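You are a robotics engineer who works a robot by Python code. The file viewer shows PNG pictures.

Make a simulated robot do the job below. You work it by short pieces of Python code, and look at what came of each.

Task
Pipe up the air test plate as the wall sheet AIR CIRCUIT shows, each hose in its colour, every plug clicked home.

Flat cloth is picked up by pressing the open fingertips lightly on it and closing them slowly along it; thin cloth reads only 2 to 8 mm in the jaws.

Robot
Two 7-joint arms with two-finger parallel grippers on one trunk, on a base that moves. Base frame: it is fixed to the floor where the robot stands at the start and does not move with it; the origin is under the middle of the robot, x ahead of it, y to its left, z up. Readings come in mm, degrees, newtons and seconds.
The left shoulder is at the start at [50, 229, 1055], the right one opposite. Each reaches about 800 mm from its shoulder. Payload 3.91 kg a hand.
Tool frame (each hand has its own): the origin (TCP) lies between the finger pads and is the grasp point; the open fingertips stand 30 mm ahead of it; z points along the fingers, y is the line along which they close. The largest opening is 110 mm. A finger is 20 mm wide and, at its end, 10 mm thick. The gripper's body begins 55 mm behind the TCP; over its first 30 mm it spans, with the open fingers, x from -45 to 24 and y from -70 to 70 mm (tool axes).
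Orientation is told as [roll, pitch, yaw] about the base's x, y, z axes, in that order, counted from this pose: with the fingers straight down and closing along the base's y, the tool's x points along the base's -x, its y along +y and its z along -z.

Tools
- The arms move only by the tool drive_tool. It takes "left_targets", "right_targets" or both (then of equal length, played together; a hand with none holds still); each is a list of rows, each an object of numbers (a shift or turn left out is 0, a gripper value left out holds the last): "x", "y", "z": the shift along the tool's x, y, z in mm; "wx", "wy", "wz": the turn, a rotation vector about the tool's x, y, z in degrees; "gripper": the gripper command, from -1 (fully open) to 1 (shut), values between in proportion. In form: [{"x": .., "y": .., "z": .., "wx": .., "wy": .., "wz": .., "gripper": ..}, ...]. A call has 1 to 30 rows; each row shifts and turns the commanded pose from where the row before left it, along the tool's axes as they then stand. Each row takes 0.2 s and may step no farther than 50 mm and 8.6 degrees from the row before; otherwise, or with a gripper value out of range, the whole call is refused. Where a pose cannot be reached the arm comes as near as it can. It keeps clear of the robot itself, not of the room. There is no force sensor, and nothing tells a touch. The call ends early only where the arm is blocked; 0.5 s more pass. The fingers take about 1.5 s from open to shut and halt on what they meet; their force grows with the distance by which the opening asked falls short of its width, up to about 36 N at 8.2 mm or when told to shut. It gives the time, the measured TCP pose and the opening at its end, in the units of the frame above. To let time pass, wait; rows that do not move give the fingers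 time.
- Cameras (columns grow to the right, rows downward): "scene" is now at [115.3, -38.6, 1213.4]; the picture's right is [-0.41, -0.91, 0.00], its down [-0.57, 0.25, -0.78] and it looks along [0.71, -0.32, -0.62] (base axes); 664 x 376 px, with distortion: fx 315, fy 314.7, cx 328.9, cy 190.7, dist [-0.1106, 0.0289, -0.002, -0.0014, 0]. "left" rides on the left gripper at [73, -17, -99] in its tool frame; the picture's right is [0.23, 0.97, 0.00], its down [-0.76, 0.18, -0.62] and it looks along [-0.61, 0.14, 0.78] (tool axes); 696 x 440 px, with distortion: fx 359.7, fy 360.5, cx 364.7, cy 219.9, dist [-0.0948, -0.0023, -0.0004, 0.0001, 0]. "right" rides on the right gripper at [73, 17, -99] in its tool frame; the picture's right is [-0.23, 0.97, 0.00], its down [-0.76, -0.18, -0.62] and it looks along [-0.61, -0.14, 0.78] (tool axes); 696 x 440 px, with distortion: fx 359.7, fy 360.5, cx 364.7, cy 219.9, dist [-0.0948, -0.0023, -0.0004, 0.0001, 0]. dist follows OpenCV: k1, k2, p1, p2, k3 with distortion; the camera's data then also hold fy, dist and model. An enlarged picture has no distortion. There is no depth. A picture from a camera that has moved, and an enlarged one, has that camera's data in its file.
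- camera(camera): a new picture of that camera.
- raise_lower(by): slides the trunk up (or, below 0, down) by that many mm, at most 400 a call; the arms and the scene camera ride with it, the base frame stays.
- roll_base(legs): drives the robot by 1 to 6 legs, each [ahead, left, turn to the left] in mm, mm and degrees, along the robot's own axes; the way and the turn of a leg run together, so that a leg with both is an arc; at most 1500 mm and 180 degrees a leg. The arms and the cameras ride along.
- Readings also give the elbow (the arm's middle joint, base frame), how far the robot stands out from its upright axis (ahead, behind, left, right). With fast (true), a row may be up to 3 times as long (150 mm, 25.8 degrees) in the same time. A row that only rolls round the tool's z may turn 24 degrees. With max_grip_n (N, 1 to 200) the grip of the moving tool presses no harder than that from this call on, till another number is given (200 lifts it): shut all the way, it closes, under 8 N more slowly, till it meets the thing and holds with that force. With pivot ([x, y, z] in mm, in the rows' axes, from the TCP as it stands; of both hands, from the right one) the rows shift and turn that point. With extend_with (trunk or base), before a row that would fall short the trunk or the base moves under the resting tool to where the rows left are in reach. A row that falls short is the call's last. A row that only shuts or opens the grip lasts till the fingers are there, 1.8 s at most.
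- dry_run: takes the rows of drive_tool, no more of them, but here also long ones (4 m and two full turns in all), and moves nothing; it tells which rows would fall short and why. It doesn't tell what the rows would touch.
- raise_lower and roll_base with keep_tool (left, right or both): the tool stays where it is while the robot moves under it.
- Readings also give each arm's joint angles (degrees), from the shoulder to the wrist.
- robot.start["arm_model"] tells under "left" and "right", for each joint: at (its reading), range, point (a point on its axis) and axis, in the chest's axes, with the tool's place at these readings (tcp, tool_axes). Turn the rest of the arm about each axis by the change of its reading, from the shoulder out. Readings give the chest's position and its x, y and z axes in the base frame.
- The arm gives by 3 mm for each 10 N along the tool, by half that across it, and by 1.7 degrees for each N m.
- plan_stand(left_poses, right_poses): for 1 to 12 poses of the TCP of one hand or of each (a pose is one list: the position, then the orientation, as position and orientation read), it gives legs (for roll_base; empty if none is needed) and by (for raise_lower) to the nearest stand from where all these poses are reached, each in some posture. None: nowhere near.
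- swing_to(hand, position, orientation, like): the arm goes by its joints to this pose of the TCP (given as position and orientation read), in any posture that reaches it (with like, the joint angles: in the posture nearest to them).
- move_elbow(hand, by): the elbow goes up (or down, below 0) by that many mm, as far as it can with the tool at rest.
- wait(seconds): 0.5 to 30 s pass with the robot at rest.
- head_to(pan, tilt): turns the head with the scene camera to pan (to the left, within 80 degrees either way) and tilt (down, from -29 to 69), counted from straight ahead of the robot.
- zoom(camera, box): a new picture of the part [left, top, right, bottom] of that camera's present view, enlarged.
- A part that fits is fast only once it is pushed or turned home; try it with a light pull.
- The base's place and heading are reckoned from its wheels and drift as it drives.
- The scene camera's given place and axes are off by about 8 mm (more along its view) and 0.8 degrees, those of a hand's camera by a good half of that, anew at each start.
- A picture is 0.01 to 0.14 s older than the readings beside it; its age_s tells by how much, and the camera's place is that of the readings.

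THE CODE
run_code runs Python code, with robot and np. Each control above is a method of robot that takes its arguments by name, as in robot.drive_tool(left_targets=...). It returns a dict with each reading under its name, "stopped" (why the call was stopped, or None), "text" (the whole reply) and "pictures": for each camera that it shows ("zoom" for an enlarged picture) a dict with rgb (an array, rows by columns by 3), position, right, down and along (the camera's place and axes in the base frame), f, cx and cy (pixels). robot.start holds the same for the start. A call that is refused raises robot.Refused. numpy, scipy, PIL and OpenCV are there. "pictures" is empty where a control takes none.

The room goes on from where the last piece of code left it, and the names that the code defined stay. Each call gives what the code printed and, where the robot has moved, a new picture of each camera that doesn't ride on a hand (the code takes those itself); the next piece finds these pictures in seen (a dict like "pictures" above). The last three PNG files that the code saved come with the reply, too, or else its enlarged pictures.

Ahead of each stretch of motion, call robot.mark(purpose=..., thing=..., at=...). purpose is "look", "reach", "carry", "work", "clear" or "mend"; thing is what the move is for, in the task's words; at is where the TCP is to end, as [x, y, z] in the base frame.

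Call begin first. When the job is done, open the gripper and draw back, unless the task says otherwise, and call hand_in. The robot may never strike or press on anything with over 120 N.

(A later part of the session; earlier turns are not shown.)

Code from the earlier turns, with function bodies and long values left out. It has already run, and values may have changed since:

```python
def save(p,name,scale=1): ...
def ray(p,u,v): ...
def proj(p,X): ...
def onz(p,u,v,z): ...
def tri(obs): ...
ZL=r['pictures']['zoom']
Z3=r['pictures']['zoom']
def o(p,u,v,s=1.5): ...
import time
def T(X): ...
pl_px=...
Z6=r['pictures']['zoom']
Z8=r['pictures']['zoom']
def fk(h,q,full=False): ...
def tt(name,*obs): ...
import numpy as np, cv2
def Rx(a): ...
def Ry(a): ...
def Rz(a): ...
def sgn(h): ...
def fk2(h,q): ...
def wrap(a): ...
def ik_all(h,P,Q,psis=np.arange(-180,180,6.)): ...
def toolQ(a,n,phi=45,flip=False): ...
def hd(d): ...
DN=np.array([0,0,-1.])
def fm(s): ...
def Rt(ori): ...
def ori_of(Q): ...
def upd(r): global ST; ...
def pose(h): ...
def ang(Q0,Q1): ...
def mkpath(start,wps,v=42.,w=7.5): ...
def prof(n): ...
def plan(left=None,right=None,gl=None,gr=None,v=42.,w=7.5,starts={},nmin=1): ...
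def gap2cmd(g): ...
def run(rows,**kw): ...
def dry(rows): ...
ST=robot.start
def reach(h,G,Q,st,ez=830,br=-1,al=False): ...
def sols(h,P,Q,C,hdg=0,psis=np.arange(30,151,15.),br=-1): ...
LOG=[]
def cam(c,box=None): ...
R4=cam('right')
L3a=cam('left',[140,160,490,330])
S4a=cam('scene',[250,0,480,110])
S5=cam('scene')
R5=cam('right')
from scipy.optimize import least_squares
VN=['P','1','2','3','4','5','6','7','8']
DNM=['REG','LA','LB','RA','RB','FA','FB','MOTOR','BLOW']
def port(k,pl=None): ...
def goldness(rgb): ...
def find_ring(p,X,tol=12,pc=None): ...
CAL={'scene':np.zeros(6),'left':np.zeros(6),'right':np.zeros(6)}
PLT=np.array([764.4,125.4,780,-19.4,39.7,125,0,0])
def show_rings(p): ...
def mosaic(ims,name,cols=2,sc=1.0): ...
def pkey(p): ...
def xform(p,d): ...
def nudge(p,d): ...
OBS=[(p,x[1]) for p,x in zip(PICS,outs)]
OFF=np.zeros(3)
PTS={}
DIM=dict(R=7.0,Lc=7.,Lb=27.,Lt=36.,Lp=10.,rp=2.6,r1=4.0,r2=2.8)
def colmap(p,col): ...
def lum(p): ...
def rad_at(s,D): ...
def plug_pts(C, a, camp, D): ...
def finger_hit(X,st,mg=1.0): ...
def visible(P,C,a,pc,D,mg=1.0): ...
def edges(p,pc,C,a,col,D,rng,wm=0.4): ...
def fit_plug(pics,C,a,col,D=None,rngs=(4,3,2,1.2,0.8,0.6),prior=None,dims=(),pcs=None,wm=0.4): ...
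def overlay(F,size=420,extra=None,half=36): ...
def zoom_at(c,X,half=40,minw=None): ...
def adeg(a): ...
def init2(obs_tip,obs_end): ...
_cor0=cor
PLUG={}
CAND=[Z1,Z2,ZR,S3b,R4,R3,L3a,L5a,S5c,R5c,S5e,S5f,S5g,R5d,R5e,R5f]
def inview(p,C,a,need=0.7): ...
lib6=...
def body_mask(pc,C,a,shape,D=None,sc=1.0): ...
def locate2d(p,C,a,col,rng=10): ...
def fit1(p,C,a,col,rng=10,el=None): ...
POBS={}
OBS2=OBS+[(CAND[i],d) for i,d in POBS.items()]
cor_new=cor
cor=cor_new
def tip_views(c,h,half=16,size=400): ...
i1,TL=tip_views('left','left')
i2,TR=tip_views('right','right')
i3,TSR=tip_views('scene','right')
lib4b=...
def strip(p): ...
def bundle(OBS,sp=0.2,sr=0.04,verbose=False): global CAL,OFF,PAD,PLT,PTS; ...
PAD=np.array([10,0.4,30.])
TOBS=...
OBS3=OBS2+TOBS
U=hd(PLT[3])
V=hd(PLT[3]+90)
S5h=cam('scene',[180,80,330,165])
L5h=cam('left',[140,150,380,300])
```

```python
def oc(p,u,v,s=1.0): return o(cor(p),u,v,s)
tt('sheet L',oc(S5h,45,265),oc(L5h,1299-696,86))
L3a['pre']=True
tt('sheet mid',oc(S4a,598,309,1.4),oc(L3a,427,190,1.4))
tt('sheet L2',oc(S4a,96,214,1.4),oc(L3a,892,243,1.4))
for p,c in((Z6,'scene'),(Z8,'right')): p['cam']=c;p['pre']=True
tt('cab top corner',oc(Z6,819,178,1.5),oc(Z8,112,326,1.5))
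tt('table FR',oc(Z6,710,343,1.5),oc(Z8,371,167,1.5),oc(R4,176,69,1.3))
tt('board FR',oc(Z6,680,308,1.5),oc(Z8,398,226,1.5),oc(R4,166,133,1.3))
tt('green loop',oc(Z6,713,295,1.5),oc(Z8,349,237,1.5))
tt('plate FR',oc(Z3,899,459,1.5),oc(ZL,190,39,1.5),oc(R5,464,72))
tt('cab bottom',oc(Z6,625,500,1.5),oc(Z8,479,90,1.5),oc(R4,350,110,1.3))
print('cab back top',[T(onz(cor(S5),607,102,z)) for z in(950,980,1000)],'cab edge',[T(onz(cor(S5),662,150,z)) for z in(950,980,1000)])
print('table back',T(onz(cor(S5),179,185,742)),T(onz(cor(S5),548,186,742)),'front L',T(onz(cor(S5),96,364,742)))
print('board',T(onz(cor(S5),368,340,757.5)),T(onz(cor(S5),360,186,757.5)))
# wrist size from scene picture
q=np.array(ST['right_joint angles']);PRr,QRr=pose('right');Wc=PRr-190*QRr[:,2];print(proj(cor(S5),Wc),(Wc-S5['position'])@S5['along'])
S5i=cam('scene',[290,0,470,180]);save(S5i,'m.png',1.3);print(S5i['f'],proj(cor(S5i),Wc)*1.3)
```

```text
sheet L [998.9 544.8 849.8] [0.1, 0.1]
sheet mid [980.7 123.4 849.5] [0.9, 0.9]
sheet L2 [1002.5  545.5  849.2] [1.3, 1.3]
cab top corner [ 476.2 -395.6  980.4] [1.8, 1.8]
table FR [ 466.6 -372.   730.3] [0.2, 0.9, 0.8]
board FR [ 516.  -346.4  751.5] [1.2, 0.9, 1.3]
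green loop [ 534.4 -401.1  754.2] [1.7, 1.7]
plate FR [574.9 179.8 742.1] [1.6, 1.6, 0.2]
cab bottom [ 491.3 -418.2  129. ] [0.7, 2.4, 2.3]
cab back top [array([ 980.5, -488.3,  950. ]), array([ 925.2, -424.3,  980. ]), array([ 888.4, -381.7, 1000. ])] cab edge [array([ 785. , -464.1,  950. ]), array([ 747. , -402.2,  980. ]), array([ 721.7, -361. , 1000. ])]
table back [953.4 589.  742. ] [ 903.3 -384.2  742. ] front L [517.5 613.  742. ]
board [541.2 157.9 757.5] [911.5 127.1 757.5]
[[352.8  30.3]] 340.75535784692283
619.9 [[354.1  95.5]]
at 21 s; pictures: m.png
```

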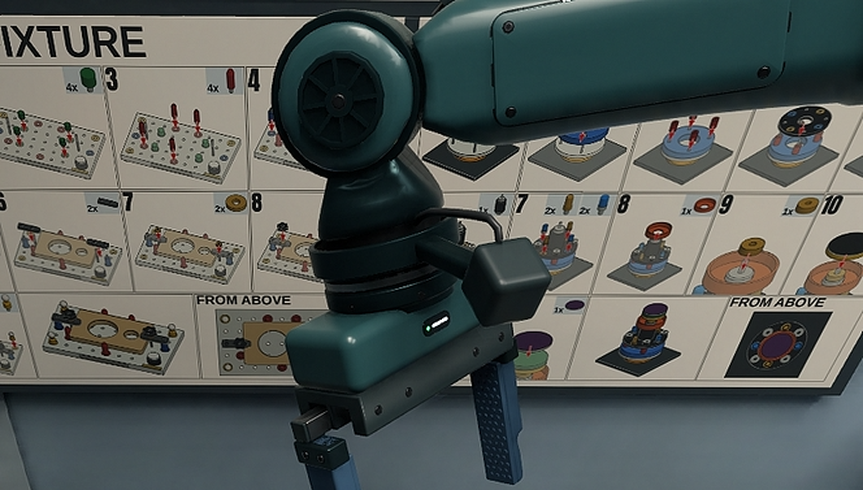

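```python
def W_(u,v,z): return U*u+V*v+np.array([0,0,z])
def hp(d): return hd(d+PLT[3])
def grasp_pose(C,a,n,phi=45,s0=-19.5,depth=5.4):
    Q=toolQ(a,n,phi);n=np.array(n,float);n=n-a*(a@n);n/=np.linalg.norm(n)
    return C+a*s0+n*depth-Q@np.array([-10,0,30.]),Q
def flat(a): a=np.array([a[0],a[1],0.]);return a/np.linalg.norm(a)
def brief(h=None):
    for h in([h] if h else('left','right')):
        print(h,'T',T(pose(h)[0]),'ori',ST[h+'_orientation'],'gap',ST[h+'_finger_gap'],'q',ST[h+'_joint angles'],'elb',T(np.array(ST[h+'_elbow'])))
    print('t',ST['t'],'chest',ST['chest position'])
a=hp(-147.5);C=PTS['red1']+17*a
Pg,Qg=grasp_pose(C,a,DN)
Qi=toolQ(DN,hp(60),45)
rows,tr=plan(right=[(Pg+[0,0,40],Qg),(Pg,Qg),(Pg+[0,0,70],Qg),(W_(730,110,1070),Qi),(W_(790,510,1000),Qi),(port('P')+[0,0,40],Qi)]);d=dry(rows)
rows,tr=plan(right=[(Pg+[0,0,35],Qg)],gr=gap2cmd(30));d=dry(rows)
robot.mark(purpose='reach',thing='red hose plug',at=Pg.tolist())
r=run(rows);brief('right');print(T(Pg+[0,0,35]),ori_of(Qg))
pa=zoom_at('right',C-12*a,40);pb=zoom_at('scene',C-12*a,40)
F=fit_plug([pa,pb],C,a,'red',rngs=(2,1.2,0.8),wm=0.15);print(T(F['C']),T(C),adeg(F['a']),F['q'])
mosaic(overlay(F),'m.png')
```

```text
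36 rows: every row is in reach
7 rows: every row is in reach
right T [771.9  86.6 821.4] ori [0.0, 45.1, 12.3] gap 30.3 q [85.5, 26.5, -124.8, 52.7, 117.4, -103.5, 7.8] elb [ 678.6    2.1 1104.3]
t 22.4 chest [305.7, 123.7, 1139.0]
[771.8  87.2 821.9] [ 0.  45.  12.5]
[742.8  69.3 764.5] [743.5  69.1 764. ] [-148.     0.7] [(36, 36, 0.18), (40, 40, 0.15)]
at 22 s; pictures: scene, m.png
```

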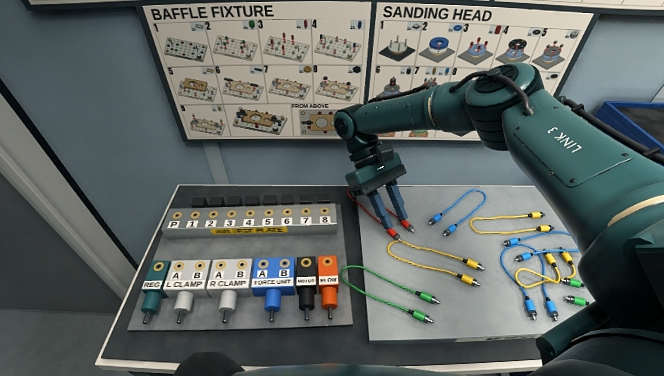

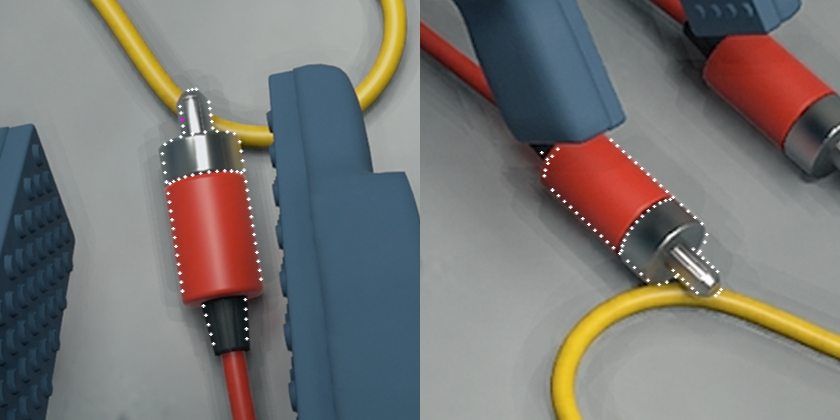

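```python
C=F['C'].copy();a=flat(F['a']);C[2]=764.3
Pg,Qg=grasp_pose(C,a,DN)
rows,tr=plan(right=[(Pg,Qg)],v=14)
rows['right_targets'].append({'gripper':1})
r=run(rows);brief('right');print(T(Pg),ori_of(Qg))
pa=zoom_at('right',C-12*a,40);pb=zoom_at('scene',C-12*a,40)
F=fit_plug([pa,pb],C,a,'red',rngs=(2,1.2,0.8),wm=0.3);print(T(F['C']),T(C),adeg(F['a']),F['q'])
def inhand(h,F):
    P,Q=pose(h);c=Q.T@(F['C']-P);aa=Q.T@F['a'];n=np.array([-aa[2],0,aa[0]]);d=np.array([-10,0,30.])-c
    print('in hand C',c.round(2).tolist(),'phi',round(np.degrees(np.arctan2(aa[0],aa[2])),1),'side',round(np.degrees(np.arcsin(aa[1])),1),'s0',round(d@aa,1),'depth',round(d@n,1),'q',F['q'],'sd',F['sd'].round(2).tolist());return c,aa
IH={};IH['right']=inhand('right',F)
mosaic(overlay(F),'m.png')
```

```text
right T [772.7  87.8 786.4] ori [-0.1, 45.1, 11.8] gap 12.3 q [81.4, 23.3, -126.8, 46.3, 118.6, -101.1, 5.1] elb [ 675.2   17.1 1083.6]
t 24.4 chest [306.4, 124.8, 1136.7]
[771.3  87.1 787.2] [ 0.  45.  11.9]
[742.1  69.5 765.3] [742.8  69.3 764.3] [-151.4    0.6] [(9, 10, 0.31), (24, 24, 0.21)]
in hand C [10.24, 0.63, 40.18] phi 45.5 side 3.3 s0 -21.6 depth 6.9 q [(9, 10, 0.31), (24, 24, 0.21)] sd [0.11, 0.12, 0.14, 0.47, 1.05]
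at 24 s; pictures: scene, m.png
```

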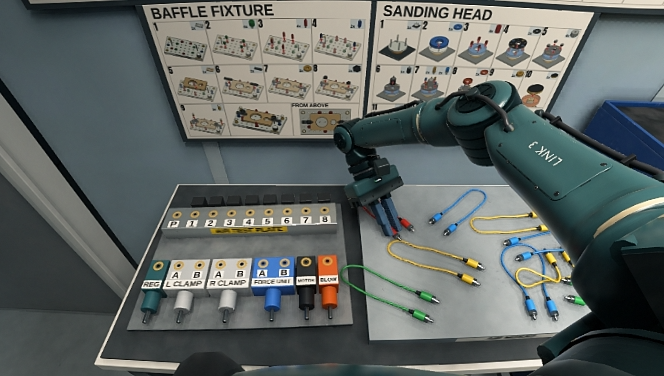

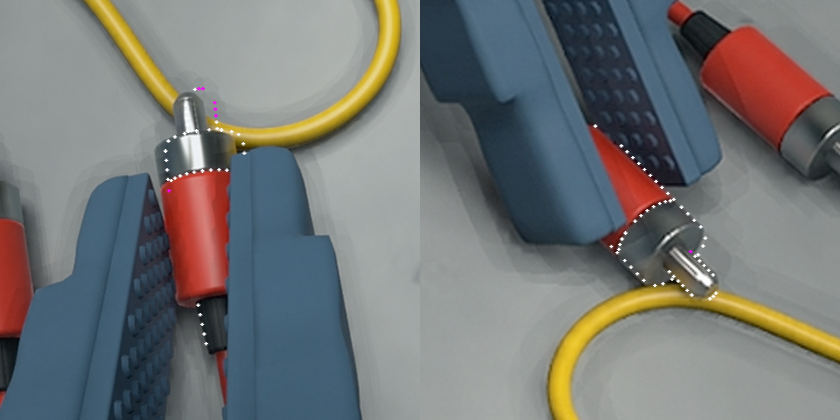

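```python
P,Q=pose('right')
Ph=W_(725,100,1075)
robot.mark(purpose='carry',thing='red hose',at=Ph.tolist())
rows,tr=plan(right=[(P+[0,0,70],Q,25),(Ph,Qi)],v=32,w=7)
r=run(rows);brief('right')
p1=cam('right');p2=cam('left');mosaic([p1['rgb'],p2['rgb']],'m.png')
```

```text
right T [ 724.8   99.  1075.7] ori [0.0, -45.3, 40.4] gap 12.3 q [120.5, 89.7, -104.9, 129.0, 100.3, -56.6, -0.4] elb [ 497.2 -261.3 1147.2]
t 28.6 chest [305.9, 123.6, 1137.2]
at 29 s; pictures: scene, m.png
```

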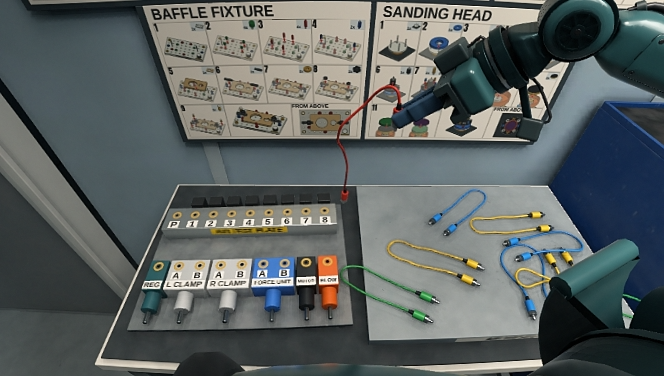

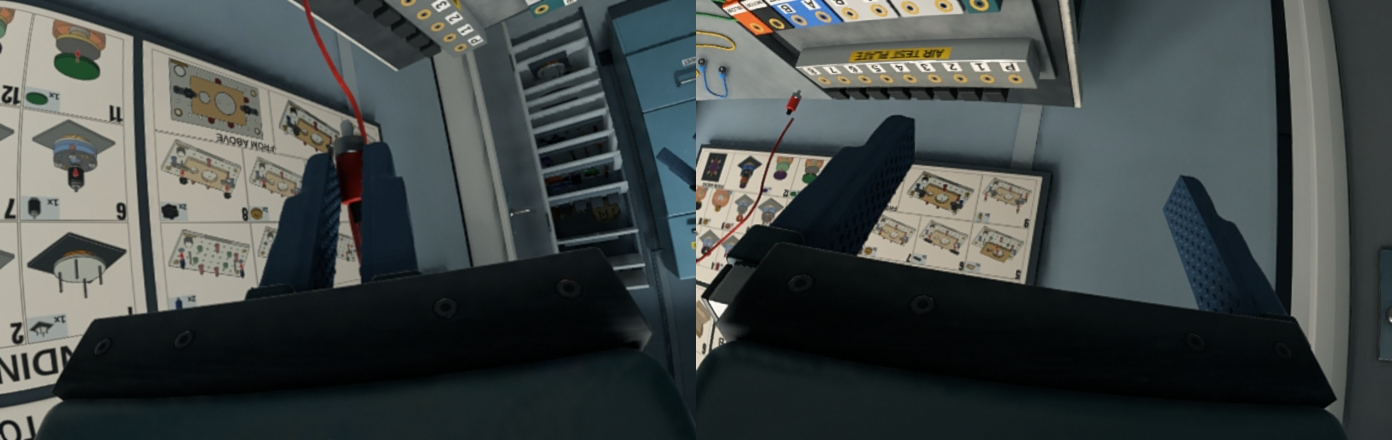

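```python
def fit_hand(h,col,cams,c0=None,a0=None,rngs=(2.5,1.5,1.0,0.7),wm=0.4,show=True):
    P,Q=pose(h);c0,a0=(IH[h] if c0 is None else (c0,a0));c0=np.array(c0,float).copy();a0=np.array(a0,float).copy();c0[1]=0;a0[1]=0;a0/=np.linalg.norm(a0)
    C=P+Q@c0;a=Q@a0;pics=[zoom_at(c,C-8*a,34) for c in cams]
    pr=lambda CC,aa:np.array([(Q.T@(CC-19*aa-P))[1]/0.15,(Q.T@aa)[1]*57/0.5])
    F=fit_plug(pics,C,a,col,rngs=rngs,prior=pr,wm=wm);IH[h]=inhand(h,F);return F
FA=fit_hand('right','red',['right','scene'])
X,e=tri([(cor(cam('scene')),345,197),(cor(p2),98,103)]);print(T(X),e)
pa=zoom_at('left',X,40);pb=zoom_at('scene',X,40)
mosaic(overlay(FA)+[pa['rgb'],pb['rgb']],'m.png')
```

```text
in hand C [9.39, 1.02, 39.6] phi 46.1 side 1.3 s0 -20.6 depth 6.5 q [(11, 19, 0.2), (8, 8, 0.35)] sd [0.12, 0.08, 0.09, 0.45, 0.35]
[807.6 175.8 824.2] [1.1, 1.1]
at 34 s; pictures: m.png
```

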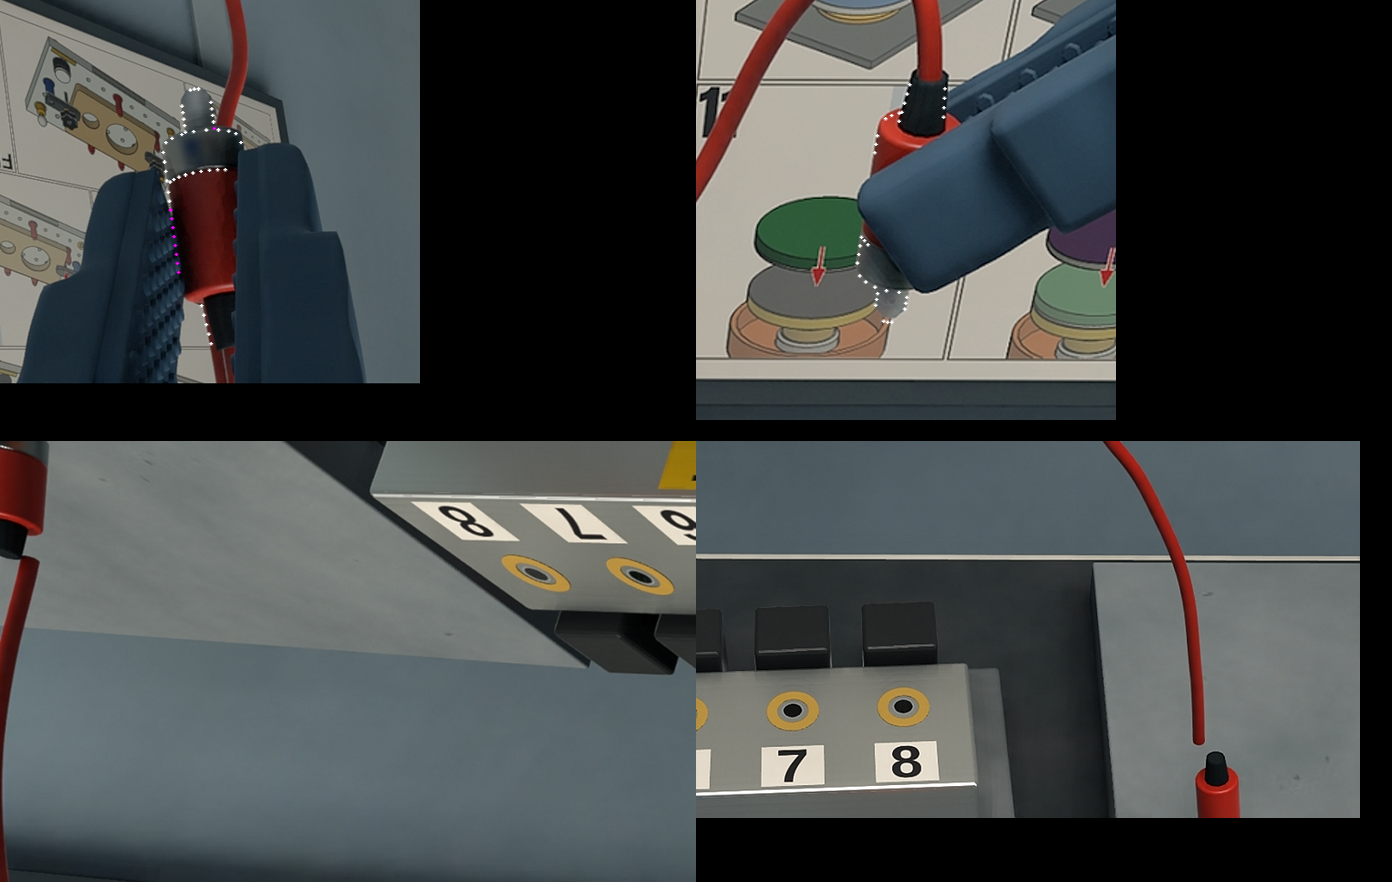

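```python
def blob(p,col,box=None,k=5):
    m=(colmap(p,col)>0.5).astype(np.uint8)
    if box is not None:
        mm=np.zeros_like(m);mm[box[1]:box[3],box[0]:box[2]]=1;m*=mm
    m=cv2.morphologyEx(m,cv2.MORPH_OPEN,cv2.getStructuringElement(cv2.MORPH_ELLIPSE,(k,k)))
    n,l,s,c=cv2.connectedComponentsWithStats(m)
    return [(c[i],s[i,4]) for i in range(1,n)]
t0=time.time()
for i in range(24):
    rr=robot.camera(camera='scene');p=rr['pictures']['scene']
    print(round(time.time()-t0,2),rr.get('t'),[c.round(1).tolist() for c,s in blob(dict(p),'red',[290,160,420,245])],end=' | ')
print(rr['text'])
```

```text
6.04 None [[370.3, 220.3]] | 6.97 None [[366.5, 215.5]] | 7.91 None [[363.8, 212.4]] | 8.75 None [[361.0, 209.7]] | 9.6 None [[359.0, 208.1]] | 10.55 None [[357.2, 206.8]] | 11.5 None [[356.5, 206.5]] | 12.4 None [[356.0, 208.1]] | 13.27 None [[356.7, 209.6]] | 14.24 None [[358.9, 213.9]] | 15.14 None [[361.1, 216.8]] | 16.12 None [[363.9, 220.0]] | 17.1 None [[366.1, 222.4]] | 18.37 None [[368.9, 224.4]] | 19.3 None [[371.6, 226.8]] | 20.3 None [[372.9, 226.8]] | 21.26 None [[372.9, 225.9]] | 22.28 None [[372.3, 224.3]] | 23.27 None [[371.1, 222.3]] | 24.29 None [[368.5, 218.0]] | 25.21 None [[365.9, 215.2]] | 26.13 None [[363.5, 212.5]] | 27.07 None [[361.2, 210.3]] | 28.4 None [[359.5, 208.5]] | taken
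at 38 s; pictures: none, as the robot has not moved
```

```python
Bm=onz(cor(S5),364.5,216.5,820);print(T(Bm))
nL=hp(-28)
PgL,QgL=grasp_pose(Bm+17*DN,DN,nL,45,-19.5,8)
Ppre=PgL-nL*55+[0,0,5]
Pi_,Qi_=grasp_pose(port('REG'),DN,hp(-25),45,-19.5,8)
rows,tr=plan(left=[(W_(600,330,930),QgL),(Ppre,QgL),(PgL,QgL),(Pi_+[0,0,50],Qi_),(Pi_,Qi_)]);dry(rows)
rows,tr=plan(left=[(W_(620,300,920),QgL),(Ppre,QgL)],gl=gap2cmd(50));dry(rows)
robot.mark(purpose='reach',thing='free plug of the red hose',at=PgL.tolist())
r=run(rows);brief();print(T(Ppre))
r=upd(robot.wait(seconds=8))
pa=zoom_at('left',Bm,50);pb=zoom_at('scene',Bm,50);pc_=cam('left')
mosaic([pa['rgb'],pb['rgb'],pc_['rgb']],'m.png')
```

```text
[758.7 141.6 820. ]
28 rows: every row is in reach
15 rows: every row is in reach
left T [691.  175.1 842.3] ori [-0.1, -45.2, -47.9] gap 50.3 q [37.6, -4.1, -70.0, 93.5, 12.9, -68.7, 31.3] elb [409.  483.  896.8]
right T [ 724.6   99.1 1075.4] ori [0.0, -45.2, 40.4] gap 12.3 q [120.4, 89.6, -105.0, 129.0, 100.2, -56.6, -0.3] elb [ 497.2 -261.3 1147.2]
t 44.6 chest [305.9, 123.6, 1137.2]
[692.2 176.9 841.6]
at 53 s; pictures: scene, m.png
```

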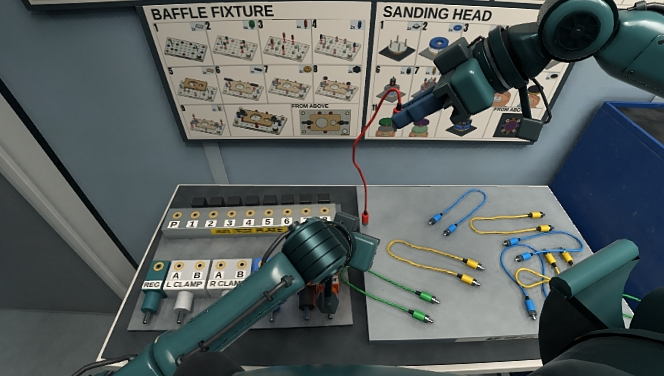

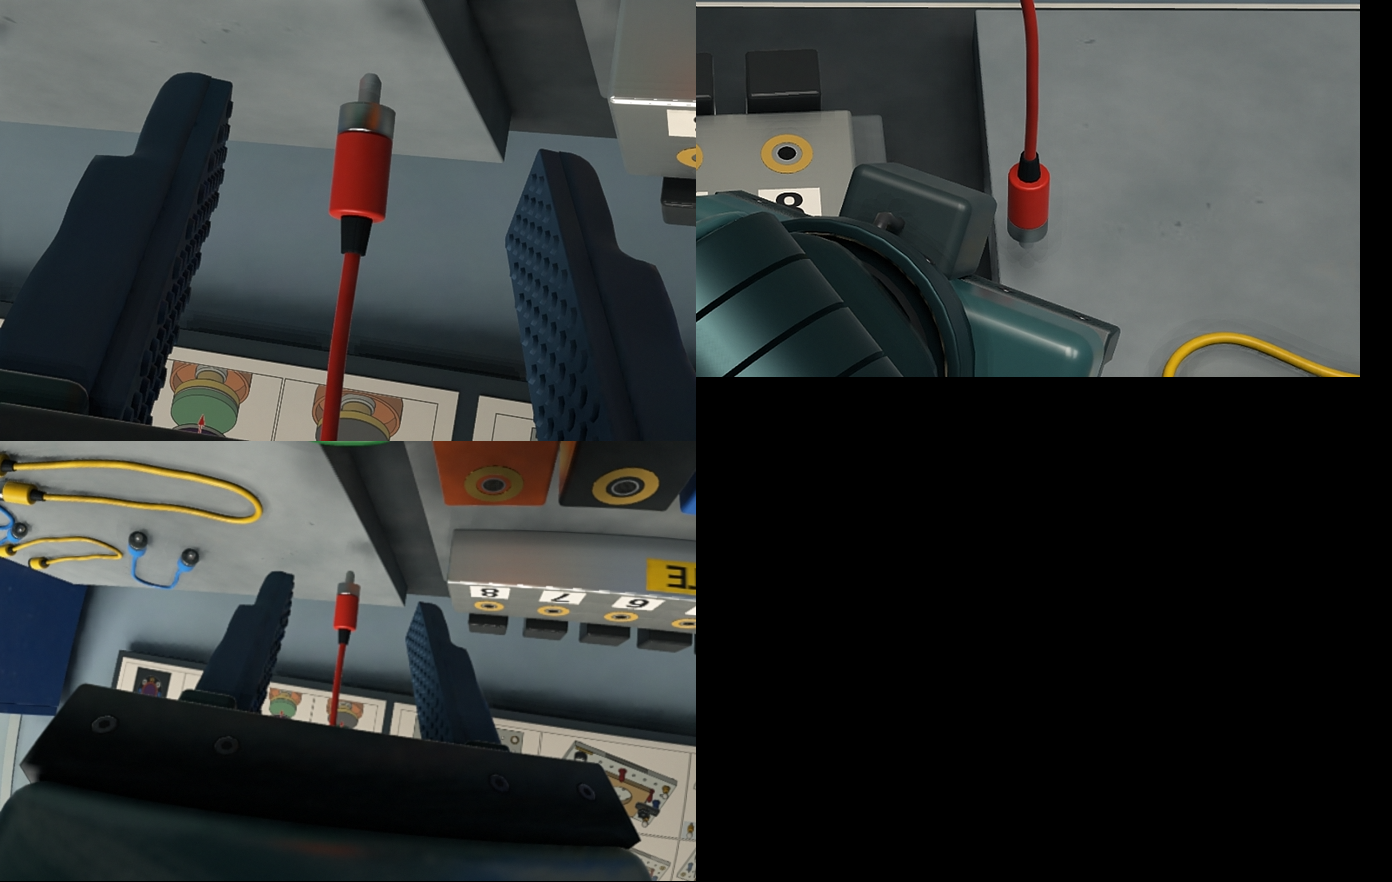

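```python
def box_at(c,X,half):
    full=cam(c);pc=cor(full);uv=proj(pc,X)[0];dist=(np.array(X)-pc['position'])@pc['along'];H,W=full['rgb'].shape[:2]
    hh=min(max(half*full['f']/dist,H/12),H/2);hw=hh*W/H;cx=np.clip(uv[0],hw,W-hw);cy=np.clip(uv[1],hh,H-hh)
    return [cx-hw,cy-hh,cx+hw,cy+hh]
def track_hang(X0,col,cams=('left','scene'),n=6,a0=DN,rng=25):
    bx=[box_at(c,X0,50) for c in cams];seq=[[cam(c,b) for c,b in zip(cams,bx)] for i in range(n)];out=[]
    for ps in seq:
        obs=[];sc=[]
        for p in ps:
            C1,s=locate2d(p,X0+17*a0,a0,col,rng);uv=proj(cor(p),C1-17*a0)[0];obs.append((cor(p),*uv));sc.append(round(s,2))
        X,e=tri(obs);F=fit_plug(ps,X+17*a0,a0,col,rngs=(3,2,1.2,0.8),wm=0.15);Xc=F['C']-17*F['a'];out.append((Xc,F['a'],F))
        print(T(Xc),T(F['a']*57.3)[:2],sc,e,F['q'])
    Xs=np.array([x[0] for x in out]);am=np.mean([x[1] for x in out],0);am/=np.linalg.norm(am)
    return (Xs.max(0)+Xs.min(0))/2,am,out
Bm,aB,out=track_hang(Bm,'red',n=8);print('mean',T(Bm),T(aB*57.3))
mosaic(overlay(out[-1][2]),'m.png')
```

```text
[766.9 138.1 807. ] [-0.6 -4.1] [0.86, 0.83] [0.1, 0.1] [(36, 36, 0.05), (23, 23, 0.16)]
[766.9 138.1 807. ] [-0.6 -4.1] [0.85, 0.83] [0.1, 0.1] [(36, 36, 0.05), (23, 23, 0.16)]
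[766.9 138.1 807. ] [-0.4 -4.2] [0.85, 0.83] [0.1, 0.1] [(36, 36, 0.05), (23, 23, 0.17)]
[766.9 138.1 807. ] [-0.5 -4.2] [0.86, 0.83] [0.1, 0.1] [(36, 36, 0.05), (23, 23, 0.16)]
[766.9 138.1 807. ] [-0.6 -4.1] [0.86, 0.83] [0.1, 0.1] [(36, 36, 0.05), (23, 23, 0.16)]
[766.9 138.1 807. ] [-0.4 -4.2] [0.85, 0.83] [0.1, 0.1] [(36, 36, 0.06), (23, 23, 0.16)]
[766.9 138.1 807. ] [-0.6 -4.1] [0.86, 0.83] [0.1, 0.1] [(36, 36, 0.05), (23, 23, 0.16)]
[766.9 138.1 807. ] [-0.5 -4.2] [0.86, 0.83] [0.1, 0.1] [(36, 36, 0.06), (23, 23, 0.17)]
mean [766.9 138.1 807. ] [ -0.5  -4.2 -57.1]
at 53 s; pictures: m.png
```

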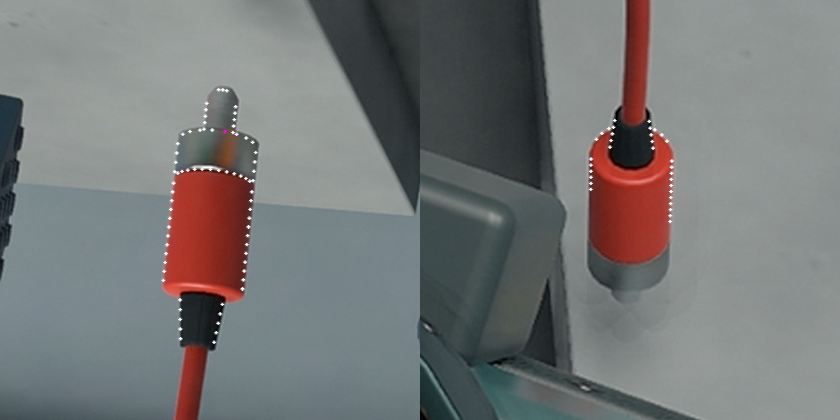

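```python
PgL,QgL=grasp_pose(Bm+17*aB,aB,nL,45,-19.5,8)
rows,tr=plan(left=[(PgL-nL*20,QgL),(PgL,QgL)],v=16)
rows['left_targets'].append({'gripper':1})
P0,Q0=pose('left')
r=run(rows);brief('left');print('target',T(PgL),ori_of(QgL))
P,Q=pose('left');IH['left']=(Q.T@(Bm+17*aB-P),Q.T@aB)
FB=fit_hand('left','red',['left','scene'])
mosaic(overlay(FB),'m.png')
```

```text
left T [748.5 148.  823.1] ori [-5.6, -46.0, -44.2] gap 12.2 q [41.6, -12.0, -68.2, 73.6, 17.9, -56.1, 28.2] elb [436.5 444.5 919.9]
t 54.9 chest [305.7, 123.3, 1137.7]
target [749.1 148.8 823.1] [ -5.7 -46.4 -43.9]
in hand C [10.54, 0.98, 31.26] phi 45.7 side 0.2 s0 -15.6 depth 13.4 q [(9, 11, 0.09), (0, 0, None)] sd [1.35, 1.32, 0.63, 1.34, 0.39]
at 55 s; pictures: scene, m.png
```

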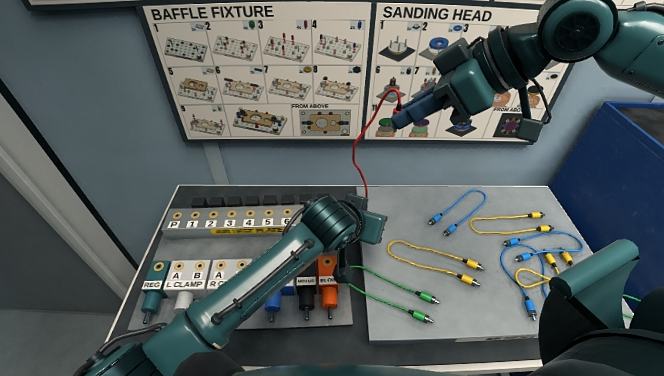

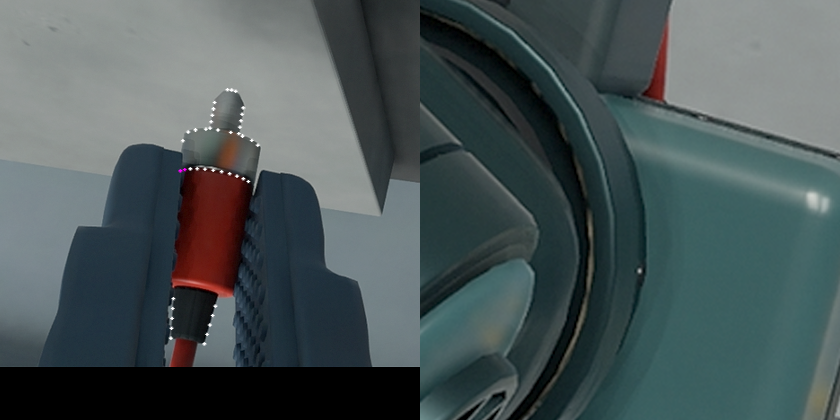

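```python
ims=[];TP={}
for h in('left','right'):
    P,Q=pose(h);g=ST[h+'_finger_gap']/2+PAD[1];p=zoom_at(h,P+Q@np.array([3,0,30]),22);TP[h]=p;pc=cor(p)
    cs=np.array([P+Q@np.array([sx*PAD[0],sy*g,z]) for sx in(1,-1) for sy in(1,-1) for z in(PAD[2],15,0)])
    im=(255*(p['rgb']/255.)**0.55).astype(np.uint8);im=cv2.resize(im,None,fx=1.3,fy=1.3,interpolation=cv2.INTER_CUBIC);uv=(proj(pc,cs)+.5)*1.3-.5
    for u in uv: cv2.drawMarker(im,(int(round(u[0])),int(round(u[1]))),(255,255,0),cv2.MARKER_CROSS,7)
    ims.append(im[:,150:750]);print(h,uv[[0,3]],p['f']/150*1.3)
mosaic(ims,'m.png')
```

```text
left [[563.5 233.2]
 [380.7 194.1]] 12.649000000000001
right [[524.2 195.8]
 [341.9 232.7]] 12.909866666666666
at 55 s; pictures: m.png
```

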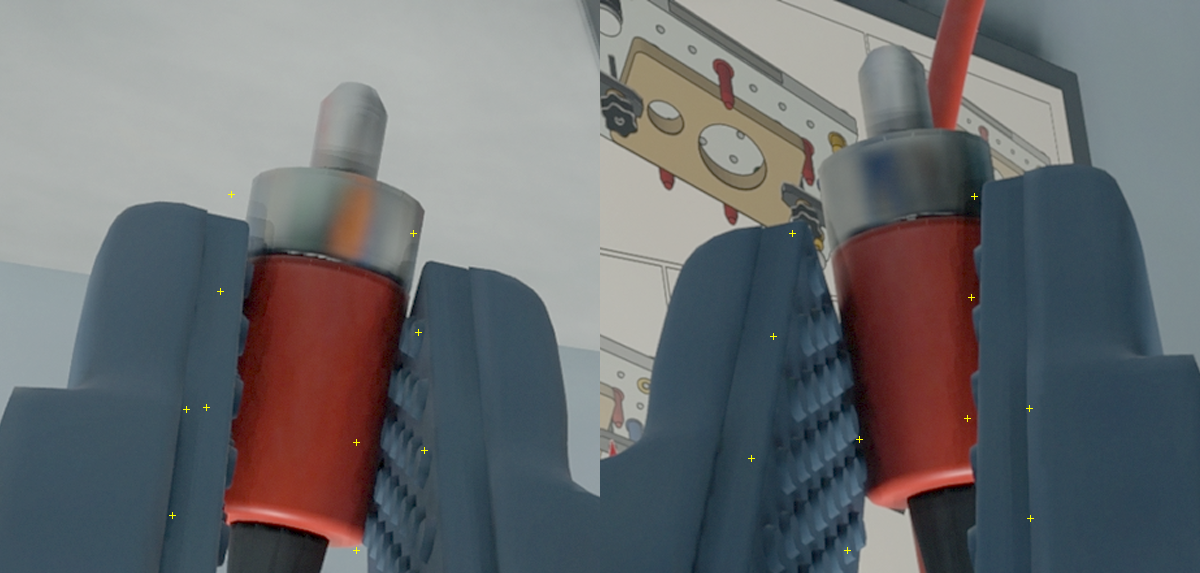

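```python
last=None
for p in LOG:
    h=p['cam']
    if h=='scene': continue
    key=(pkey(p),p['st']['t'])
    if key==last: continue
    last=key;P=np.array(p['st'][h+'_position']);Q=Rt(p['st'][h+'_orientation'])
    print(p['id'],h,p['st']['t'],(Q.T@(p['position']-P)).round(2).tolist(),(Q.T@p['along']).round(4).tolist(),(Q.T@p['right']).round(4).tolist())
d=robot.dry_run(left_targets=[{'x':0}]);print(d['text'])
```

```text
3 right 11.4 [74.4, 16.75, -99.24] [-0.6072, -0.1432, 0.7816] [-0.2273, 0.9738, 0.0018]
4 left 11.4 [72.74, -17.31, -98.9] [-0.6079, 0.1439, 0.781] [0.2282, 0.9736, -0.0018]
5 right 16.8 [74.47, 17.36, -97.69] [-0.6072, -0.1397, 0.7822] [-0.2252, 0.9743, -0.0007]
6 left 16.8 [73.61, -18.52, -99.66] [-0.6072, 0.1429, 0.7816] [0.2281, 0.9736, -0.0007]
9 right 20.5 [73.1, 17.11, -99.78] [-0.6065, -0.1423, 0.7822] [-0.2288, 0.9735, -0.0002]
10 left 20.5 [74.21, -18.32, -99.29] [-0.6066, 0.1395, 0.7827] [0.2275, 0.9738, 0.0029]
13 right 20.5 [73.1, 17.11, -99.78] [-0.6065, -0.1423, 0.7822] [-0.2288, 0.9735, -0.0002]
15 left 20.5 [74.21, -18.32, -99.29] [-0.6066, 0.1395, 0.7827] [0.2275, 0.9738, 0.0029]
17 right 20.5 [73.1, 17.11, -99.78] [-0.6065, -0.1423, 0.7822] [-0.2288, 0.9735, -0.0002]
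19 left 20.5 [74.21, -18.32, -99.29] [-0.6066, 0.1395, 0.7827] [0.2275, 0.9738, 0.0029]
24 right 20.5 [73.1, 17.11, -99.78] [-0.6065, -0.1423, 0.7822] [-0.2288, 0.9735, -0.0002]
27 left 20.5 [74.21, -18.32, -99.29] [-0.6066, 0.1395, 0.7827] [0.2275, 0.9738, 0.0029]
31 right 20.5 [73.1, 17.11, -99.78] [-0.6065, -0.1423, 0.7822] [-0.2288, 0.9735, -0.0002]
40 left 20.5 [74.21, -18.32, -99.29] [-0.6066, 0.1395, 0.7827] [0.2275, 0.9738, 0.0029]
42 right 22.4 [73.73, 17.56, -100.26] [-0.606, -0.1421, 0.7827] [-0.2269, 0.9739, 0.0011]
46 right 24.4 [74.98, 15.69, -98.75] [-0.6078, -0.1405, 0.7815] [-0.2264, 0.974, -0.0009]
50 right 28.6 [74.01, 18.15, -99.38] [-0.6071, -0.1425, 0.7817] [-0.2281, 0.9737, 0.0004]
51 left 28.6 [74.33, -18.38, -99.26] [-0.6067, 0.1394, 0.7827] [0.2275, 0.9738, 0.0031]
52 right 28.6 [74.1, 18.23, -99.19] [-0.606, -0.1427, 0.7826] [-0.2287, 0.9736, 0.0005]
57 left 28.6 [74.22, -18.46, -99.3] [-0.6067, 0.1394, 0.7827] [0.2275, 0.9738, 0.003]
61 left 52.6 [74.27, -19.34, -98.14] [-0.6073, 0.1412, 0.7818] [0.2267, 0.9739, 0.0002]
84 left 54.9 [72.66, -17.05, -98.66] [-0.6096, 0.1418, 0.7798] [0.2266, 0.974, 0.0]
90 right 54.9 [74.06, 18.4, -99.24] [-0.6074, -0.1441, 0.7812] [-0.2288, 0.9735, 0.0019]
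every row is in reach
at 55 s; pictures: scene
```

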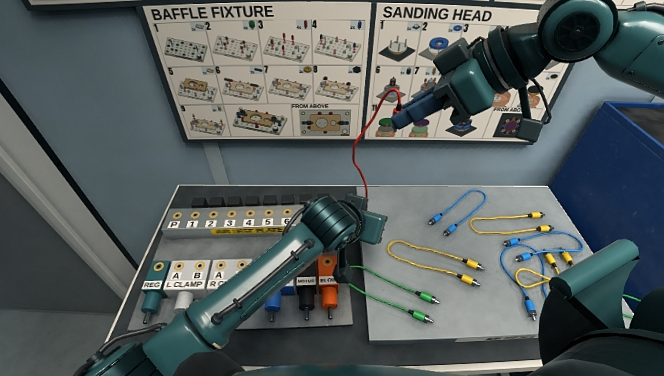

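```python
lib7 = r'''
def mount(h):
    s=-1 if h=='left' else 1;m=np.array([73.2,17.14*s,-99.2]);al=np.array([-0.607,-0.1421*s,0.7819]);al/=np.linalg.norm(al)
    rt=np.array([-0.228*s,0.9737,0]);rt-=al*(al@rt);rt/=np.linalg.norm(rt);return m,np.stack([rt,np.cross(al,rt),al],1)
def tool_from(p):
    m,Rm=mount(p['cam']);R=np.stack([p['right'],p['down'],p['along']],1).astype(float);u_,_,vt=np.linalg.svd(R);Q=u_@vt@Rm.T
    return np.array(p['position'])-Q@m,Q
TPOSE={}
def rawcam(c): p=dict(robot.camera(camera=c)['pictures'][c]);p['cam']=c;return p
def upd(r):
    global ST
    if 'left_position' in r: ST=r;TPOSE.clear();FULL.clear()
    return r
FULL={}
def pose(h):
    if h not in TPOSE: FULL[h]=rawcam(h);TPOSE[h]=tool_from(FULL[h])
    return TPOSE[h]
def curst():
    st={k:v for k,v in ST.items() if k not in('pictures','text','arm_model')}
    for h in('left','right'): P,Q=pose(h);st[h+'_position']=P;st[h+'_orientation']=ori_of(Q)
    return st
def cam(c,box=None):
    st=curst()
    r=robot.zoom(camera=c,box=[float(x) for x in box]) if box is not None else robot.camera(camera=c)
    p=dict(r['pictures']['zoom' if box is not None else c]);p['cam']=c;p['st']=st;p['id']=len(LOG);LOG.append(p)
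    if c!='scene': P,Q=tool_from(p);st[c+'_position']=P;st[c+'_orientation']=ori_of(Q)
    return p
def box_at(c,X,half):
    if c not in FULL: FULL[c]=rawcam(c)
    full=FULL[c];pc=cor(full);uv=proj(pc,X)[0];dist=(np.array(X)-pc['position'])@pc['along'];H,W=full['rgb'].shape[:2]
    hh=min(max(half*full['f']/dist,H/12),H/2);hw=hh*W/H;cx=np.clip(uv[0],hw,W-hw);cy=np.clip(uv[1],hh,H-hh)
    return [cx-hw,cy-hh,cx+hw,cy+hh]
def zoom_at(c,X,half=40): return cam(c,box_at(c,X,half))
def rings(p,tol=6):
    res={};pc=cor(p)
    for k in VN+DNM:
        b=find_ring(p,port(k),tol=tol,pc=pc)
        if b and 0.75<b[3]<1.25: res[k]=b[1:3]
    return res
def ring_err(p,res=None):
    res=rings(p) if res is None else res;pc=cor(p)
    return {k:(T(onz(pc,*uv,port(k)[2]))-T(port(k)))[:2].round(2).tolist() for k,uv in res.items()}
'''
open('lib7.py','w').write(lib7); exec(lib7)
for p in LOG:
    if p['cam']!='scene':
        p['st']=dict(p['st']);P,Q=tool_from(p);p['st'][p['cam']+'_position']=P;p['st'][p['cam']+'_orientation']=ori_of(Q)
P,Q=tool_from(R5);TSR[1]['st']=dict(TSR[1]['st']);TSR[1]['st']['right_position']=P;TSR[1]['st']['right_orientation']=ori_of(Q)
NEW=[]
for i in (42,46,50,51,57,58,60,61,62,65,66,84):
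    p=LOG[i];res=rings(p)
    print(i,p['cam'],round(p['f']),ring_err(p,res))
    if res and i not in(58,): NEW.append((p,res))
OBS3=OBS2+TOBS+NEW
bundle(OBS3,verbose=len(NEW)+5)
```

```text
42 right 360 {}
46 right 360 {}
50 right 360 {'P': [-0.04, -2.61], '1': [0.03, -2.55], '2': [-0.12, -2.15], '3': [-0.42, -1.79], 'REG': [0.79, -2.38]}
51 left 360 {'2': [-1.86, -0.09], '7': [-2.0, 0.25], '8': [-2.0, 0.21], 'LB': [-1.29, -0.32], 'RA': [-1.07, -0.2], 'RB': [-1.34, -0.26], 'BLOW': [-1.19, -0.0]}
57 left 360 {'7': [-1.79, -0.26], 'LB': [-1.07, -0.51], 'RA': [-1.0, -0.5], 'RB': [-1.07, -0.67]}
58 left 1618 {'7': [-0.27, -0.62], '8': [-0.33, -0.65]}
60 scene 1876 {'7': [-0.31, 0.37], '8': [-0.3, 0.39]}
61 left 360 {'MOTOR': [0.56, 0.2], 'BLOW': [0.26, 0.16]}
62 left 878 {}
65 left 360 {'MOTOR': [0.55, 0.2], 'BLOW': [0.28, 0.13]}
66 left 360 {'MOTOR': [0.57, 0.21], 'BLOW': [0.21, 0.18]}
84 left 360 {'3': [5.29, -198.77]}
cost 809.9 PLT [770.14 120.65 780.45 -19.96  40.03 129.43   0.01  -0.19] sd [0.29 0.21 0.24 0.03 0.02 0.08 0.05 0.1 ]
OFF [-4.23 -0.99 -0.18] PAD [ 9.73  0.72 30.12]
scene [-6.73  3.2  -4.75  0.68  0.71  0.28] sd [0.39 0.5  0.46 0.05 0.04 0.03]
left [ 3.08  0.27 -3.19 -0.01  0.65 -0.01] sd [0.15 0.2  0.33 0.04 0.04 0.03]
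right [ 4.98 -0.4  -3.72 -0.07  0.11 -0.58] sd [0.18 0.24 0.36 0.06 0.05 0.04]
left ('left', 1, 1) 2 2.66 [ 0.2  -0.07 -0.08  0.02  0.02 -0.05]
left ('left', 1, -1) 2 0.56 [ 0.2  -0.07 -0.08  0.02  0.02 -0.05]
right ('right', 1, 1) 2 2.63 [-0.19 -0.4  -0.36 -0.08  0.06  0.03]
right ('right', 1, -1) 2 1.1 [-0.19 -0.4  -0.36 -0.08  0.06  0.03]
scene ('right', 1, -1) 2 0.93 [-0.23 -0.1  -0.08 -0.02  0.03 -0.03]
right P 5 0.17 [-0.07 -0.01  0.06  0.02  0.    0.03]
left 2 7 0.1 [ 0.1   0.06  0.08 -0.01 -0.04 -0.  ]
left 7 4 0.06 [ 0.11  0.05  0.02 -0.   -0.03  0.02]
scene 7 2 0.06 [-0.07 -0.11 -0.03 -0.04  0.04 -0.04]
left MOTOR 2 0.14 [ 0.29  0.09 -0.16 -0.03  0.01  0.04]
left MOTOR 2 0.16 [ 0.29  0.09 -0.16 -0.03  0.01  0.04]
left MOTOR 2 0.17 [ 0.29  0.09 -0.16 -0.03  0.01  0.04]
left 3 1 34.45 [-0.19  0.81  0.6   0.08 -0.08  0.19]
at 55 s; pictures: none, as the robot has not moved
```

```python
TPOSE.clear();FULL.clear()
pA=zoom_at('right',port('1'),70);pB=zoom_at('right',port('REG'),40);pC=zoom_at('left',port('7'),60);pD=zoom_at('scene',port('LA')/2+port('1')/2,85)
NEW=[(LOG[58],rings(LOG[58])),(LOG[60],rings(LOG[60]))]
for p in (pA,pB,pC,pD):
    res=rings(p);print(p['cam'],ring_err(p,res))
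    if res: NEW.append((p,res))
f_=lambda x,y:((x+150+.5)/1.3-.5,(y+.5)/1.3-.5)
TOBS2=[(TP['left'],{('left',1,1):f_(428,261),('left',1,-1):f_(249,221)}),(TP['right'],{('right',1,1):f_(383,182),('right',1,-1):f_(208,221)})]
OBS3=OBS2+TOBS+NEW
bundle(OBS3,verbose=len(NEW)+5)
U=hd(PLT[3]);V=hd(PLT[3]+90)
for p,d in TOBS2:
    h=p['cam'];P,Q=tool_from(p);pc=cor(p)
    for k,uv in d.items():
        o_,dd=ray(pc,*uv);o_=Q.T@(o_-P);dd=Q.T@dd;print(k,o_+dd*(30-o_[2])/dd[2],p['st'][h+'_finger_gap']/2)
for k in PTS: print(k,T(PTS[k]),end=' ')
```

```text
right {'P': [0.63, 1.84], '1': [0.66, 1.75], '2': [0.63, 1.72], '3': [0.6, 1.69], '4': [0.59, 1.68]}
right {}
left {'7': [6.82, 3.27], '8': [6.73, 1.76]}
scene {'P': [0.22, 1.22], '1': [0.3, 1.19], '2': [0.34, 1.24], '3': [0.34, 1.16], '4': [0.39, 1.13], 'REG': [0.21, 1.1], 'LA': [0.18, 1.08], 'LB': [0.25, 1.09], 'RA': [0.3, 1.08], 'RB': [0.51, 1.24]}
cost 42.9 PLT [770.55 121.03 781.84 -19.96  39.97 129.04  -0.01   0.22] sd [0.27 0.19 0.22 0.04 0.02 0.08 0.05 0.09]
OFF [-3.35 -0.29 -0.15] PAD [ 9.73  0.67 30.03]
scene [-6.63  3.85 -4.5   0.79  0.69  0.3 ] sd [0.38 0.48 0.42 0.05 0.04 0.03]
left [ 3.29 -0.05 -2.91 -0.1   0.54 -0.05] sd [0.15 0.2  0.33 0.04 0.04 0.03]
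right [ 5.16 -0.45 -3.9  -0.14  0.09 -0.61] sd [0.16 0.23 0.31 0.05 0.04 0.04]
left ('left', 1, 1) 2 0.64 [ 0.33 -0.15  0.09  0.02 -0.05 -0.  ]
left ('left', 1, -1) 2 0.64 [ 0.33 -0.15  0.09  0.02 -0.05 -0.  ]
right ('right', 1, 1) 2 1.44 [-0.01  0.07 -0.15 -0.04  0.03  0.03]
right ('right', 1, -1) 2 1.92 [-0.01  0.07 -0.15 -0.04  0.03  0.03]
scene ('right', 1, -1) 2 0.49 [-0.1   0.02  0.04 -0.    0.    0.01]
left 7 2 0.03 [ 0.07  0.01  0.02 -0.01 -0.02  0.03]
scene 7 2 0.02 [-0.01 -0.04  0.   -0.02  0.   -0.01]
right P 5 0.08 [-0.01  0.03  0.05  0.01 -0.    0.05]
left 7 2 0.05 [-0.09  0.18 -0.21  0.01  0.03  0.02]
scene P 10 0.12 [-0.13 -0.11  0.05 -0.01  0.   -0.02]
('left', 1, 1) [ 9.6  7.  30. ] 6.1
('left', 1, -1) [ 9.7 -7.  30. ] 6.1
('right', 1, 1) [ 9.7  6.9 30. ] 6.15
('right', 1, -1) [ 9.4 -6.8 30. ] 6.15
red1 [757.9  77.2 764.5] red2 [779.5  43.4 764.4] b1a [791.5 -29.6 764.9] b1b [759.2 -53.3 764.8] y1a [670.4 -67.5 764.9] y1b [637.2 -45.1 765. ] g1a [608.6  43.  764.5] b3a [ 572.9 -144.8  764.7] b3b [ 566.8 -184.2  764.8] y2b [ 746.1 -267.9  765.5] y2a [ 786.1 -268.4  765.4]
at 55 s; pictures: 175_zoom.png, 176_zoom.png, 178_zoom.png
```

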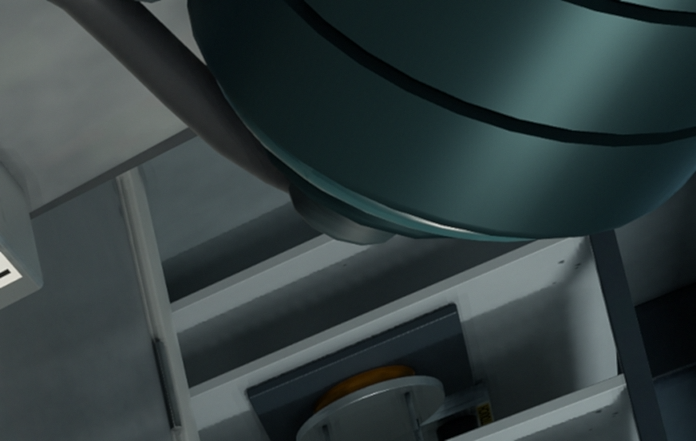

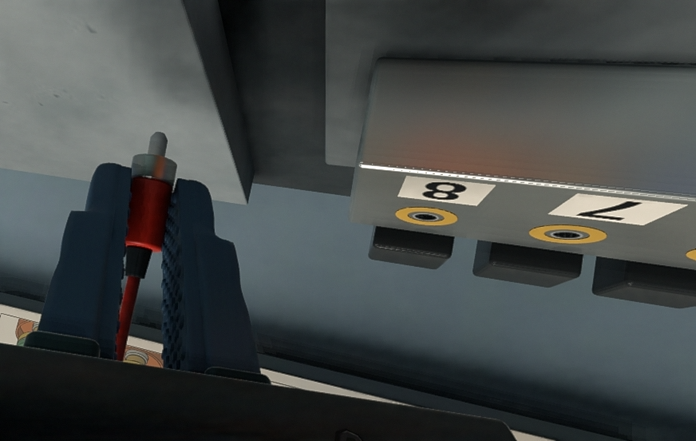

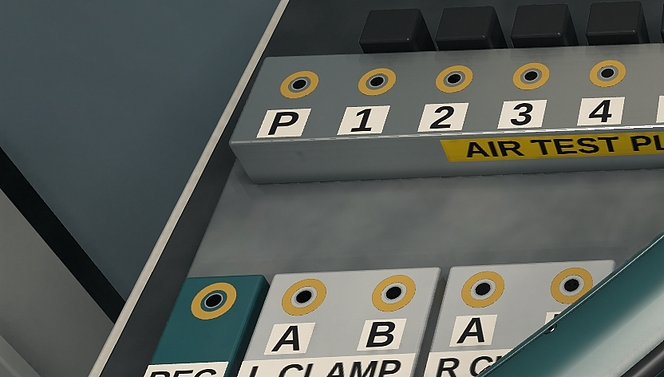

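```python
def finger_hit(X,st,mg=1.0):
    hit=np.zeros(X.shape[:-1],bool)
    for h in('left','right'):
        P=np.array(st[h+'_position']);Q=Rt(st[h+'_orientation']);g=st[h+'_finger_gap']/2;Y=(X-P)@Q;ay=np.abs(Y[...,1])
        hit|=(np.abs(Y[...,0])<9.7+mg*0.7)&(Y[...,2]<30+mg*0.7)&(Y[...,2]>-60)&(ay>g-0.3)&(ay<g+np.where(Y[...,2]>13,10.5,17)+mg)
        hit|=(Y[...,0]<24+mg)&(Y[...,0]>-24)&(Y[...,2]<-55+mg)&(Y[...,2]>-140)&(ay<72)
        hit|=(Y[...,0]<24+mg)&(Y[...,0]>-45)&(Y[...,2]<-70+mg)&(Y[...,2]>-140)&(ay<62)
        hit|=(np.hypot(Y[...,0],Y[...,1])<42)&(Y[...,2]<-100)&(Y[...,2]>-225)
    return hit
def nominal(phi=45,s0=-19.5,depth=8):
    ph=np.radians(phi);aa=np.array([np.sin(ph),0,np.cos(ph)]);n=np.array([-aa[2],0,aa[0]]);return np.array([-10,0,30.])-aa*s0-n*depth,aa
FA=fit_hand('right','red',['right','scene'],*nominal(depth=5.5))
FB=fit_hand('left','red',['left'],*nominal())
mosaic(overlay(FA)+overlay(FB),'m.png',cols=3)
def ins_pose(h,X,ndeg,a=DN):
    c,aa=IH[h];Q=toolQ(a,hp(ndeg),np.degrees(np.arctan2(aa[0],aa[2])));return np.array(X)-Q@c,Q
PR_,QR_=pose('right');PL_,QL_=pose('left')
for nd in (70,80,90):
    P,Q=ins_pose('right',port('P'),nd);print(nd,[(round(s[0]),s[1]) for s in sols('right',P,Q,ST['chest position'],-0.3)])
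hr=ins_pose('right',port('P')+[0,0,22],78);hl=ins_pose('left',port('REG')+[0,0,22],-22)
rows,tr=plan(right=[((PR_+hr[0])/2+[0,0,25],hr[1]),(hr[0]+[0,0,20],hr[1]),(*hr,20)],left=[(PL_+[0,0,45],QL_),(hl[0]+[0,0,25],hl[1]),(*hl,20)]);dry(rows)
for (a_,qa),(b_,qb) in zip(tr['right'],tr['left']): print(T(a_+qa@IH['right'][0]),T(b_+qb@IH['left'][0]),round(np.linalg.norm(a_+qa@IH['right'][0]-b_-qb@IH['left'][0])))
```

```text
in hand C [8.09, -0.12, 39.26] phi 45.7 side 0.5 s0 -19.4 depth 6.0 q [(9, 9, 0.21), (10, 10, 0.17)] sd [0.13, 0.09, 0.07, 0.45, 0.38]
in hand C [12.25, -0.76, 31.5] phi 45.5 side 0.3 s0 -16.9 depth 14.5 q [(18, 22, 0.1)] sd [2.06, 1.91, 0.94, 1.69, 0.38]
70 [(18, np.float64(30.0)), (22, np.float64(45.0)), (25, np.float64(60.0)), (26, np.float64(75.0)), (26, np.float64(90.0)), (24, np.float64(105.0)), (21, np.float64(120.0)), (9, np.float64(135.0))]
80 [(17, np.float64(30.0)), (20, np.float64(45.0)), (23, np.float64(60.0)), (24, np.float64(75.0)), (24, np.float64(90.0)), (23, np.float64(105.0)), (16, np.float64(120.0))]
90 [(14, np.float64(30.0)), (17, np.float64(45.0)), (19, np.float64(60.0)), (20, np.float64(75.0)), (20, np.float64(90.0)), (19, np.float64(105.0)), (2, np.float64(120.0))]
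14 rows: every row is in reach
[ 737.4  132.3 1034.8] [760.8 137.2 809.2] 227
[ 742.6  163.  1021.2] [758.8 147.5 830.9] 192
[ 749.   201.2 1004.3] [752.4 180.7 837. ] 169
[755.4 239.3 987.4] [744.6 220.7 836.1] 153
[761.8 277.4 970.5] [736.8 260.6 835.2] 139
[768.2 315.2 953.3] [729.  300.6 834.2] 126
[775.  351.7 933.9] [721.2 340.6 833.3] 115
[782.1 387.3 912.8] [713.4 380.6 832.4] 106
[789.2 422.9 891.6] [705.6 420.6 831.5] 103
[796.4 458.4 870.5] [697.8 460.6 830.6] 106
[803.5 494.  849.4] [690.  500.6 829.7] 115
[809.8 525.4 828.4] [684.3 530.  823.9] 126
[812.  536.6 812.1] [683.  536.6 811.5] 129
[812.  536.6 804.1] [683.  536.6 803.8] 129
at 55 s; pictures: scene, m.png
```

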